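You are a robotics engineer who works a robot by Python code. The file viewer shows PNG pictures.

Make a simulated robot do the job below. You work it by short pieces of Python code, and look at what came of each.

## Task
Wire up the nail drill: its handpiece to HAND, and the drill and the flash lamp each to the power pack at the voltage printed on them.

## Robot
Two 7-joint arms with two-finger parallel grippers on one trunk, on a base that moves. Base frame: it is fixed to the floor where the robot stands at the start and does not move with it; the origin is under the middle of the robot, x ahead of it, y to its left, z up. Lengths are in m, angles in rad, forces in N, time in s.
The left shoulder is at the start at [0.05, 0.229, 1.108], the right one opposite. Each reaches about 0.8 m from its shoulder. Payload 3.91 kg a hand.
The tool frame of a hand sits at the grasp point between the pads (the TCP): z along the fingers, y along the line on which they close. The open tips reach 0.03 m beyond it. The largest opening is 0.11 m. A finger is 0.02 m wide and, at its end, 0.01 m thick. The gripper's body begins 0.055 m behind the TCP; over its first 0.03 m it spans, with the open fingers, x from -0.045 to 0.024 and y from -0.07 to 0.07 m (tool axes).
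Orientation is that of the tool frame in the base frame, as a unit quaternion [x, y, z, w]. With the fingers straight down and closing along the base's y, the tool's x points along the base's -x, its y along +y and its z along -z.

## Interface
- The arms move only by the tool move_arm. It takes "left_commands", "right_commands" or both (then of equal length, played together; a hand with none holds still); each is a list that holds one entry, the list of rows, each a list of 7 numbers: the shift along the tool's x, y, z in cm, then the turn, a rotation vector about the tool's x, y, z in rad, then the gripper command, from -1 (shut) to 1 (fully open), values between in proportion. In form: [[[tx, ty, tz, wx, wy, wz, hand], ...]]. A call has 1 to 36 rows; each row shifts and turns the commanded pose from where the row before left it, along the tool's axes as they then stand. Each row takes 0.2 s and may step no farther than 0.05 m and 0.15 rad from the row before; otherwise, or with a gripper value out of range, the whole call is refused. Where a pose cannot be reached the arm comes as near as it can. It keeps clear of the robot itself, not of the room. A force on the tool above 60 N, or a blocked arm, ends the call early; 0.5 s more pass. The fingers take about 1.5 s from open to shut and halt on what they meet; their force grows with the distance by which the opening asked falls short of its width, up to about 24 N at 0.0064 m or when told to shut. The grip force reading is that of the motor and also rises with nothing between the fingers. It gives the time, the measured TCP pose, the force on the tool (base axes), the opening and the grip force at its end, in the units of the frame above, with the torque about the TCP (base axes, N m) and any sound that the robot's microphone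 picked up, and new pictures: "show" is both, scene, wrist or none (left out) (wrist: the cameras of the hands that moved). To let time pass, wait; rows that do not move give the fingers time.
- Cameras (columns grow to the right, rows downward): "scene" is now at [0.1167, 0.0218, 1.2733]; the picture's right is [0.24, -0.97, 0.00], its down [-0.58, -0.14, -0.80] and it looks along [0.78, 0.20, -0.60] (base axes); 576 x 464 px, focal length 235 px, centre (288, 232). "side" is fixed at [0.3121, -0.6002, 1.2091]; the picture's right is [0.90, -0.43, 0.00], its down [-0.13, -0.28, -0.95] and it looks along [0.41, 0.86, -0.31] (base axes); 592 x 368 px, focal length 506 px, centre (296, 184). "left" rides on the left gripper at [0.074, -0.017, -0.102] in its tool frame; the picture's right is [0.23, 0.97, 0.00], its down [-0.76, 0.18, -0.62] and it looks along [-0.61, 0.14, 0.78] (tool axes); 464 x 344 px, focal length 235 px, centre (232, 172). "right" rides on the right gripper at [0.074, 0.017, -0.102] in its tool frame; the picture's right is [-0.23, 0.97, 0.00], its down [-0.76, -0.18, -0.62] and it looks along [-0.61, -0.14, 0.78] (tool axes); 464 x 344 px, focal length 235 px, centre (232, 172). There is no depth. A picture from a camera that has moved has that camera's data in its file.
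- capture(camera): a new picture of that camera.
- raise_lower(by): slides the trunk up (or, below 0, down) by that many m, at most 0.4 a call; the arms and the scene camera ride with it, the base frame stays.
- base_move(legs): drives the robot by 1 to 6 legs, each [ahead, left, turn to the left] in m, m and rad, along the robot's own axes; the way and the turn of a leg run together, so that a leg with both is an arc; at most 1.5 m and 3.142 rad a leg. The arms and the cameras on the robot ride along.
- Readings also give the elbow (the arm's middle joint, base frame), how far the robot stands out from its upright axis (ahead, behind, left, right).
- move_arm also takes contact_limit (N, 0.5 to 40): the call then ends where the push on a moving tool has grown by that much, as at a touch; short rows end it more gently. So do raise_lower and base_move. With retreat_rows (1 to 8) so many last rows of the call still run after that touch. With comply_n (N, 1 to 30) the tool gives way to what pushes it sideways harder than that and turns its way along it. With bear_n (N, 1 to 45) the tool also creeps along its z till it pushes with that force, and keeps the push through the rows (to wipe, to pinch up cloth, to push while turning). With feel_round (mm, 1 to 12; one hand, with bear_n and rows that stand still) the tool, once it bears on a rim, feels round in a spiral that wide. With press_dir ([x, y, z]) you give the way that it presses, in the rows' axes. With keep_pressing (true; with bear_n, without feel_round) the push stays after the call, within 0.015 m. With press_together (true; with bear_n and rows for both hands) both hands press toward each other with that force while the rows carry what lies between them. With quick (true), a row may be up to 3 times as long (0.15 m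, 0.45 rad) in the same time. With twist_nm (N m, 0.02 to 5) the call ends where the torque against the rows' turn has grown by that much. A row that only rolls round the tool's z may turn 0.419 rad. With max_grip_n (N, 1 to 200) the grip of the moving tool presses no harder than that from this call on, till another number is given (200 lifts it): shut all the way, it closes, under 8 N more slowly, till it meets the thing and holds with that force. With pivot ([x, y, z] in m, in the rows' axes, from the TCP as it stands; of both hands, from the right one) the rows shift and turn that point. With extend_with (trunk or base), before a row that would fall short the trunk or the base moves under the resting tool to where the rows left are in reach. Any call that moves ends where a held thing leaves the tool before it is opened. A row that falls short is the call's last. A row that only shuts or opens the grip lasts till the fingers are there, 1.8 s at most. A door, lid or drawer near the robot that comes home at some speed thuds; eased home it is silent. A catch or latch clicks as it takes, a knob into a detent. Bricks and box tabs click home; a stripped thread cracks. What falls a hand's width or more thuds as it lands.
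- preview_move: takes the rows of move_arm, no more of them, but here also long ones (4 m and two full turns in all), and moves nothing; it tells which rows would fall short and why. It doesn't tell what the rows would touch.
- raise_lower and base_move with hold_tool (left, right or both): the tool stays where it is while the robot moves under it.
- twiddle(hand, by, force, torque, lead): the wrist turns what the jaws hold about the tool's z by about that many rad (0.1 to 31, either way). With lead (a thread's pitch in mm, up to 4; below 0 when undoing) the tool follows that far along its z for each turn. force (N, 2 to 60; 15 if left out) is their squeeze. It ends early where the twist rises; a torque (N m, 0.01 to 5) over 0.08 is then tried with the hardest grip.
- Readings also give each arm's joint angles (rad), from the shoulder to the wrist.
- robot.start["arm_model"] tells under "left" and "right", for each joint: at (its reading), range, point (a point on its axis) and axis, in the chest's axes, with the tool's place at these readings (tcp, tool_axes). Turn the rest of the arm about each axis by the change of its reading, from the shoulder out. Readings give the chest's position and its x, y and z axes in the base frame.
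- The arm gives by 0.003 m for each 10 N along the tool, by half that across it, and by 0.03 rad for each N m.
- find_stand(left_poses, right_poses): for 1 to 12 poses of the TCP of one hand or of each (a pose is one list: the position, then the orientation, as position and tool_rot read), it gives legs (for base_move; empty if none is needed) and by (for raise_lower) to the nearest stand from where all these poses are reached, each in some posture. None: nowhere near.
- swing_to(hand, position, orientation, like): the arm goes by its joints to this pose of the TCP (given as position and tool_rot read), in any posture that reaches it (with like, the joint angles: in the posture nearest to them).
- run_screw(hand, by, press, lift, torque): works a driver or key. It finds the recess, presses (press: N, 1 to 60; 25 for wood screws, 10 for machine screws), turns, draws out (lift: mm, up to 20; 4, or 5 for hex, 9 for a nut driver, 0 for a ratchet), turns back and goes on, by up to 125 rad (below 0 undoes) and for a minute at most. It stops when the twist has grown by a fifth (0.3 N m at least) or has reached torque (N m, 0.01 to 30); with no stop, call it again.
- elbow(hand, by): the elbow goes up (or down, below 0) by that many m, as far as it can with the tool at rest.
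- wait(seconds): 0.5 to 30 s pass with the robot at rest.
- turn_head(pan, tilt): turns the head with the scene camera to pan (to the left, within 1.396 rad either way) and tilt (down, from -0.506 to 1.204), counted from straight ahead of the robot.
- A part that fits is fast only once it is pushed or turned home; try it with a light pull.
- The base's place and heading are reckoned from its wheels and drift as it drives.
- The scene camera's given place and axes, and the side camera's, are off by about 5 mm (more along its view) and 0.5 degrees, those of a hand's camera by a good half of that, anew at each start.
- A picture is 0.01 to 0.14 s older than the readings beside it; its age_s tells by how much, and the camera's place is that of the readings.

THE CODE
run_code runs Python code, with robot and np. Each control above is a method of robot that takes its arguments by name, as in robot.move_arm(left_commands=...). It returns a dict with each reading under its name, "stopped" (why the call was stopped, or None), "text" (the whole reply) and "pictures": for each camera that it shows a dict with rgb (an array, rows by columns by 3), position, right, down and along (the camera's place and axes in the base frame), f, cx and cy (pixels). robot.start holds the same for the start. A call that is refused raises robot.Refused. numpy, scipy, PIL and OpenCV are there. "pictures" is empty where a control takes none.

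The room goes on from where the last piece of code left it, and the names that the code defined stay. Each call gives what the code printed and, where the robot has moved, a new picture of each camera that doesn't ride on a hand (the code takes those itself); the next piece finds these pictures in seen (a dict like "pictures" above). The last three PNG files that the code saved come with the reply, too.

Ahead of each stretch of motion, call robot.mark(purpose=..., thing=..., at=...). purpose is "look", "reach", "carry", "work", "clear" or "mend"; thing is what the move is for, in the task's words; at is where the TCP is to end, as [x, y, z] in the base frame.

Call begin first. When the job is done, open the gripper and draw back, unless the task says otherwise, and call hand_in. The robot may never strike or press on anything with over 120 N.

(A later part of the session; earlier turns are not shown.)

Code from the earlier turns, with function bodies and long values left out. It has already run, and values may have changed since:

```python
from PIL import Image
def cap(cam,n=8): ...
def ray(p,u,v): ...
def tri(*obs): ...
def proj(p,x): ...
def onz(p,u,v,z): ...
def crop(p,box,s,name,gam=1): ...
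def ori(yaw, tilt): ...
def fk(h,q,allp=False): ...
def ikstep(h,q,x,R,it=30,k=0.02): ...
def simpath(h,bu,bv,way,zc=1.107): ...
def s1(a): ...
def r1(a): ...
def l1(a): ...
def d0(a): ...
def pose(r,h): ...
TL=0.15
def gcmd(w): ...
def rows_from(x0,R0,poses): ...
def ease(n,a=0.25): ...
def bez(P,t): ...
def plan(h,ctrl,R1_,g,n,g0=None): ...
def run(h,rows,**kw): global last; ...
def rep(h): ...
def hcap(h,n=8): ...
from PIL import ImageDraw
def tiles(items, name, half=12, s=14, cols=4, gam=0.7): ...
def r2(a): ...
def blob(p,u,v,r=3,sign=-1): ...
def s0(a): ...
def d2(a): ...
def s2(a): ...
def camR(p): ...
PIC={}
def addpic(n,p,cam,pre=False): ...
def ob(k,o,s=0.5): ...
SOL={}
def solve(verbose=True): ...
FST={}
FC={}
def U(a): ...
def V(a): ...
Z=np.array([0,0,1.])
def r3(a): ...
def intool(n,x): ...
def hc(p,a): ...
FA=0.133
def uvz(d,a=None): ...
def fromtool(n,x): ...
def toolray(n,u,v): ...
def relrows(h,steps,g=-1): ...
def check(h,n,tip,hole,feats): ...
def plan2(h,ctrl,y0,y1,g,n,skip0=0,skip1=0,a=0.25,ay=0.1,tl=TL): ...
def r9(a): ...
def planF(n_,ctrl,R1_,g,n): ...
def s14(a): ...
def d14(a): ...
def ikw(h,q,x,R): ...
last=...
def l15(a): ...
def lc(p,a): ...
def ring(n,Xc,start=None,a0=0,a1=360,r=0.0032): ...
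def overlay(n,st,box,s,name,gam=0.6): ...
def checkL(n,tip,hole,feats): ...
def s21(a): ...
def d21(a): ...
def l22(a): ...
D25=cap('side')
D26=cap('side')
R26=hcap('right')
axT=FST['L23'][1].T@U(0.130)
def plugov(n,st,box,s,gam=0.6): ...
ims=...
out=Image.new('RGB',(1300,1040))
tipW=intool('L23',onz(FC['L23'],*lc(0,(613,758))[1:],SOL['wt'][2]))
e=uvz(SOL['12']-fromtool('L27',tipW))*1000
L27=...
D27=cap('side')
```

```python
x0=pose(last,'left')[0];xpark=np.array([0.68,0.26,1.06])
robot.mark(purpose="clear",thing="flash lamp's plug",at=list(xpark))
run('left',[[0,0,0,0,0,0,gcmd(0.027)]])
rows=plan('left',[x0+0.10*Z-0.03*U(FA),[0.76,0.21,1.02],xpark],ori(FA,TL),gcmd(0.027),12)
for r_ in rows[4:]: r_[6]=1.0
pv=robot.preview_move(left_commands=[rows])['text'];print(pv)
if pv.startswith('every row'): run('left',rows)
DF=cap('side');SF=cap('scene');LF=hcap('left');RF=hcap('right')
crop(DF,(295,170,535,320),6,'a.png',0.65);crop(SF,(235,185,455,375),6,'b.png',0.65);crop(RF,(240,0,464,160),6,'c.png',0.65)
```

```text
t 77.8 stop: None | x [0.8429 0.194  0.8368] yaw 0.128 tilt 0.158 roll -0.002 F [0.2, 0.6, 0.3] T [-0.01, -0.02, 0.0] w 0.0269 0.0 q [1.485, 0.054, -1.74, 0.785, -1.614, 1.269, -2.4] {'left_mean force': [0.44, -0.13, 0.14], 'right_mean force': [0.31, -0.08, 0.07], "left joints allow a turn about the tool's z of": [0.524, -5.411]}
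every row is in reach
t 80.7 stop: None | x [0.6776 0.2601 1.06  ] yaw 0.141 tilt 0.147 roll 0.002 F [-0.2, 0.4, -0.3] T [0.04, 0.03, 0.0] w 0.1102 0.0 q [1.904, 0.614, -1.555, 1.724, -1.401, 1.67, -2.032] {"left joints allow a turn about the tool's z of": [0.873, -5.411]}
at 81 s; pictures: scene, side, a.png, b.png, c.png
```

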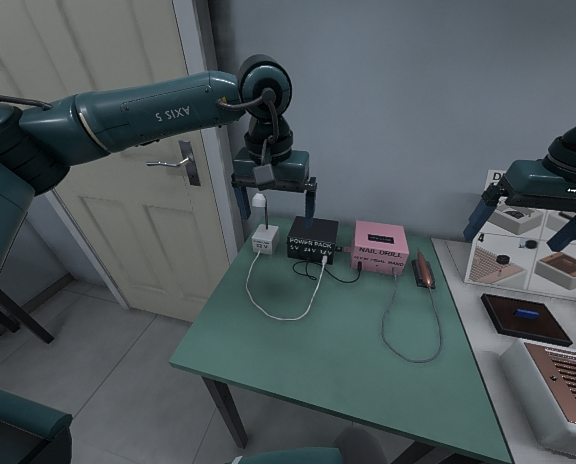

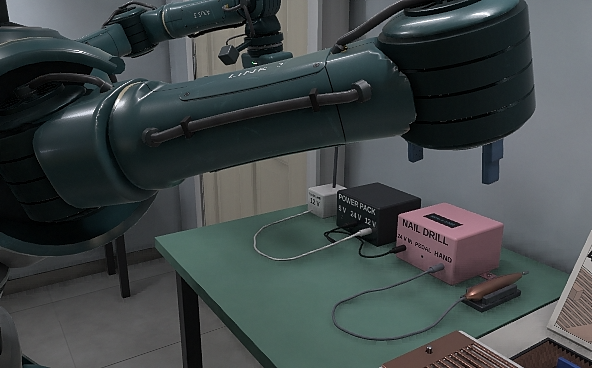

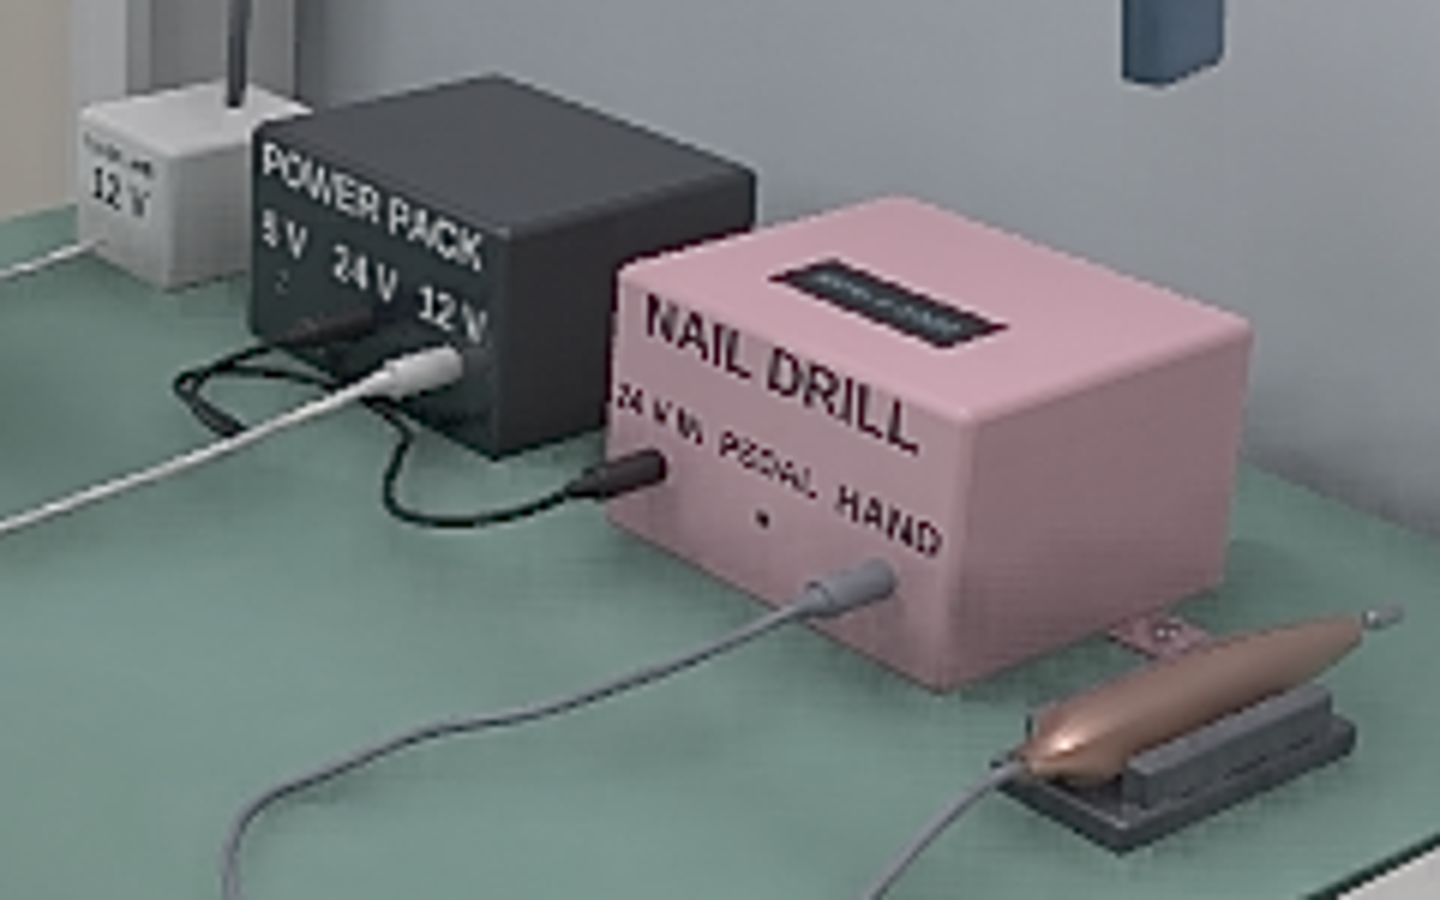

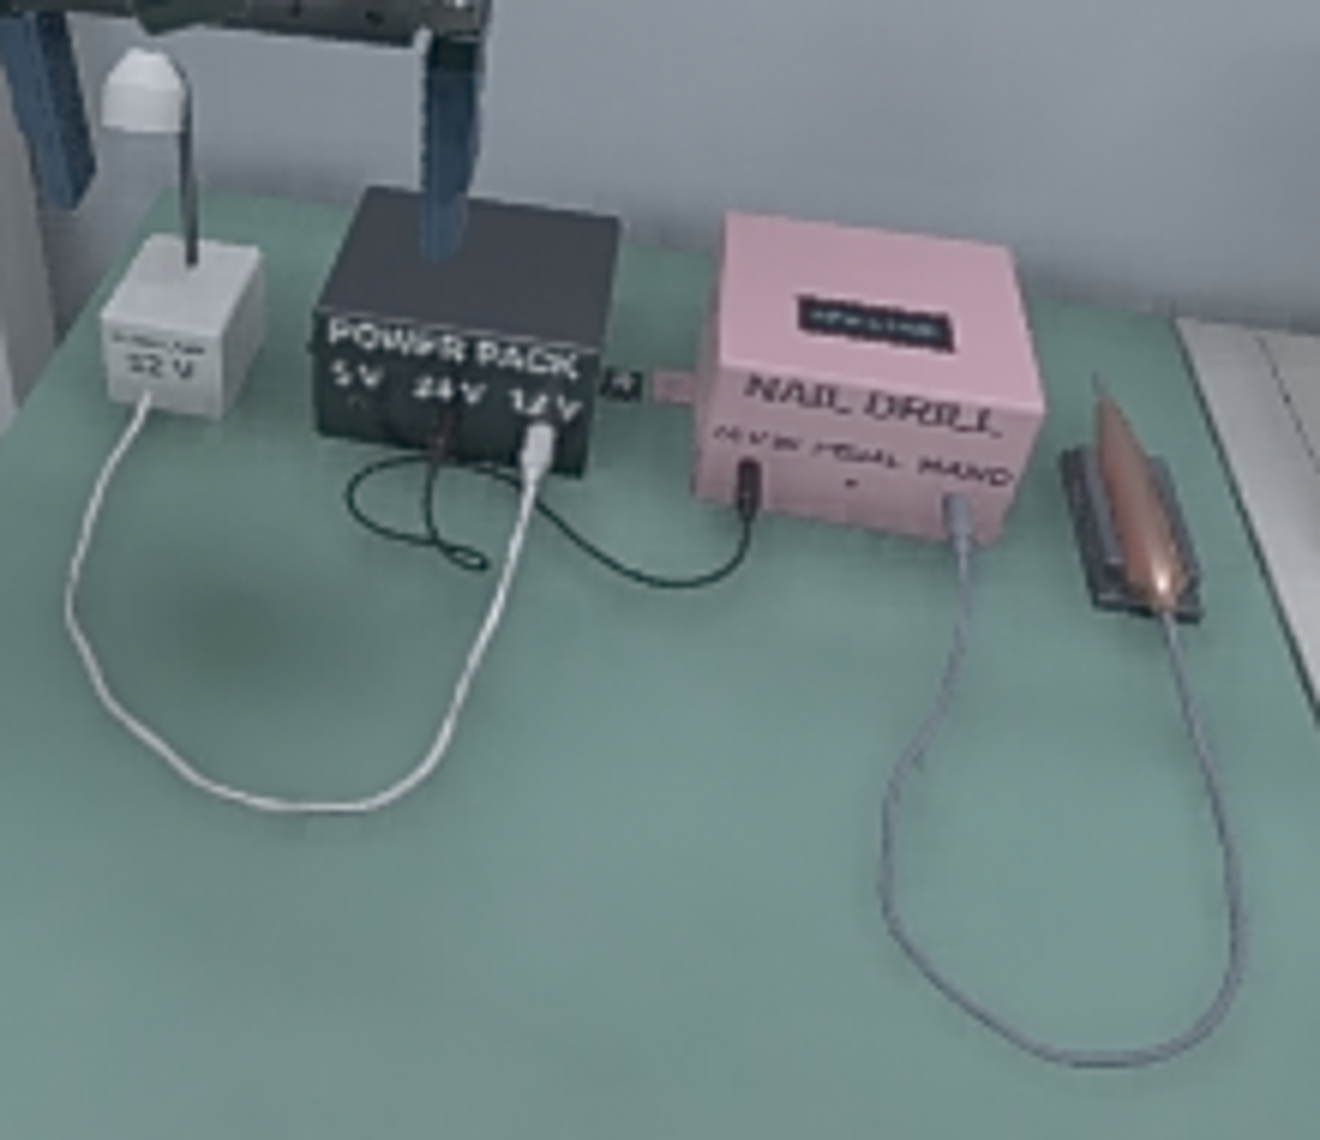

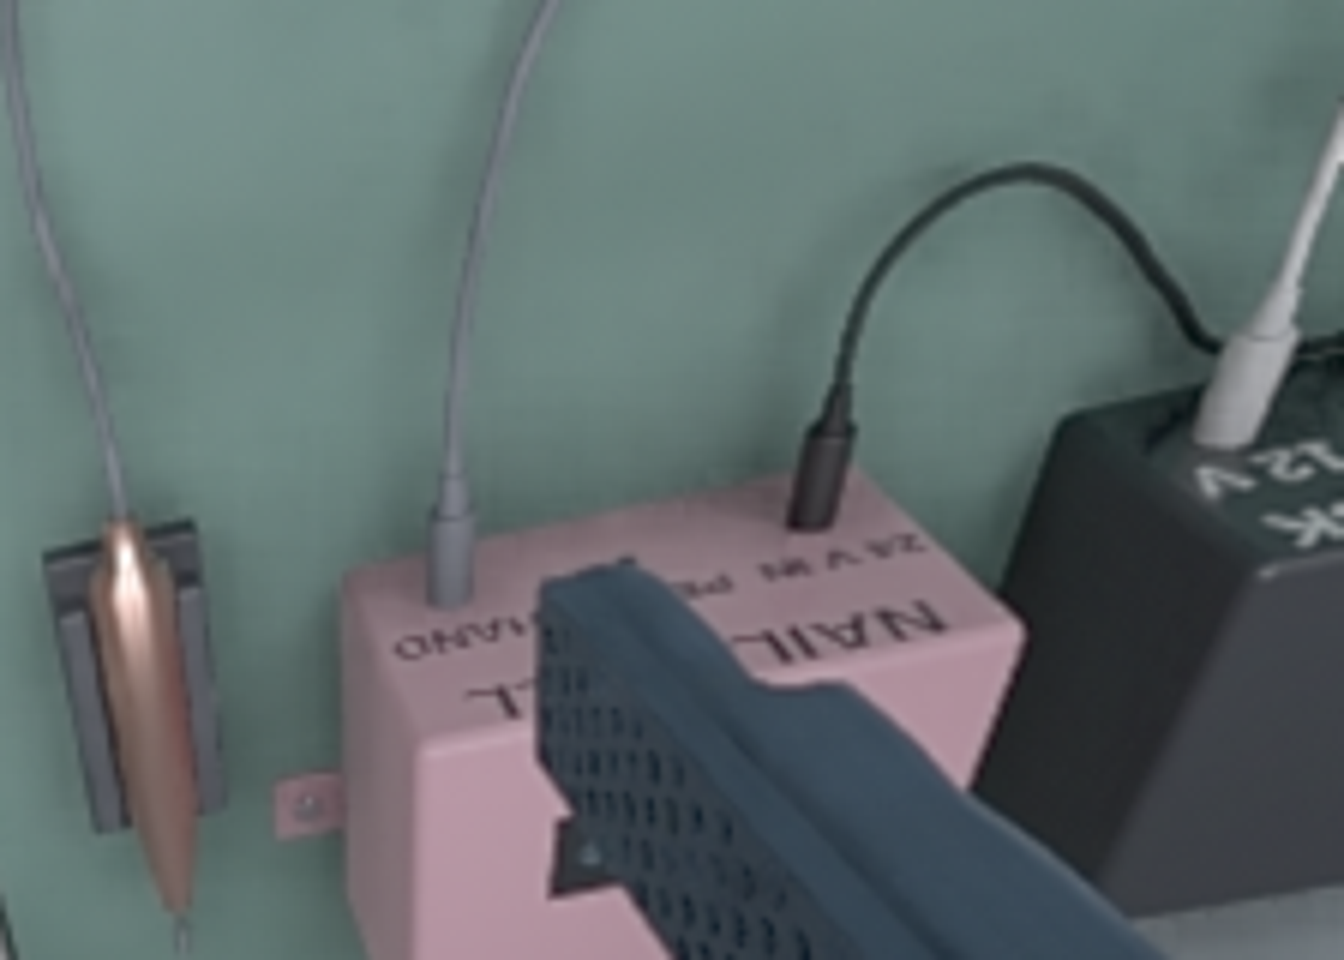

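```python
addpic('LF',LF,'left');solve([])
c=proj(FC['LF'],SOL['24']);box=(int(c[0])-110,int(c[1])-50,int(c[0])+50,int(c[1])+35)
im=crop(LF,box,8,None,0.5);d=ImageDraw.Draw(im);an=np.linspace(0,2*np.pi,30)
for k in ('24','12','24in'):
    for b in (0,0.025): d.line([tuple((proj(FC['LF'],SOL[k]-b*U(FA)+.0056*(np.cos(a)*V(FA)+np.sin(a)*Z))-box[:2])*8) for a in an],fill='red')
im.save('a.png')
```

```text
rms 0.46978394580987914 [(('F', 'R1', 1, -1), 'R1', array([-0.9, -0.4])), (('F', 'R2', -1, -1), 'R2', array([-0.2,  0.9])), (('F', 'R3', -1, -1), 'R3', array([-0.5,  1.3]))]
at 81 s; pictures: a.png
```

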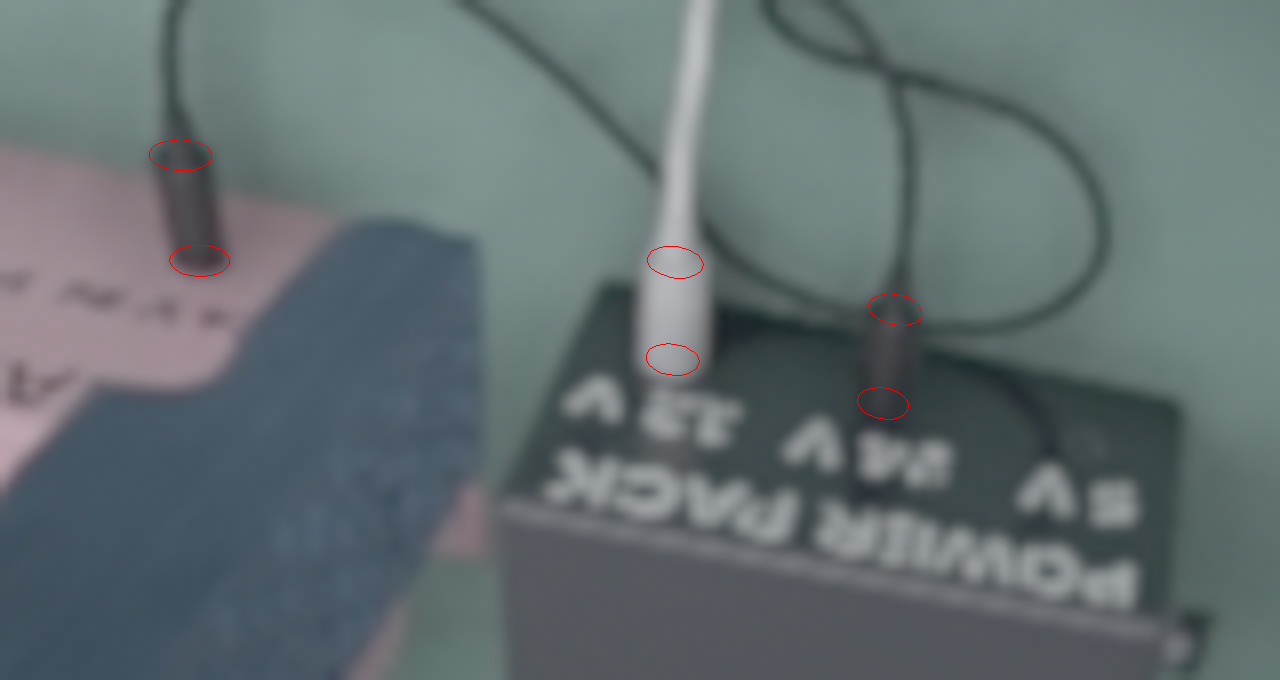

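Request:
hand_in()

```text
Handed in.
```

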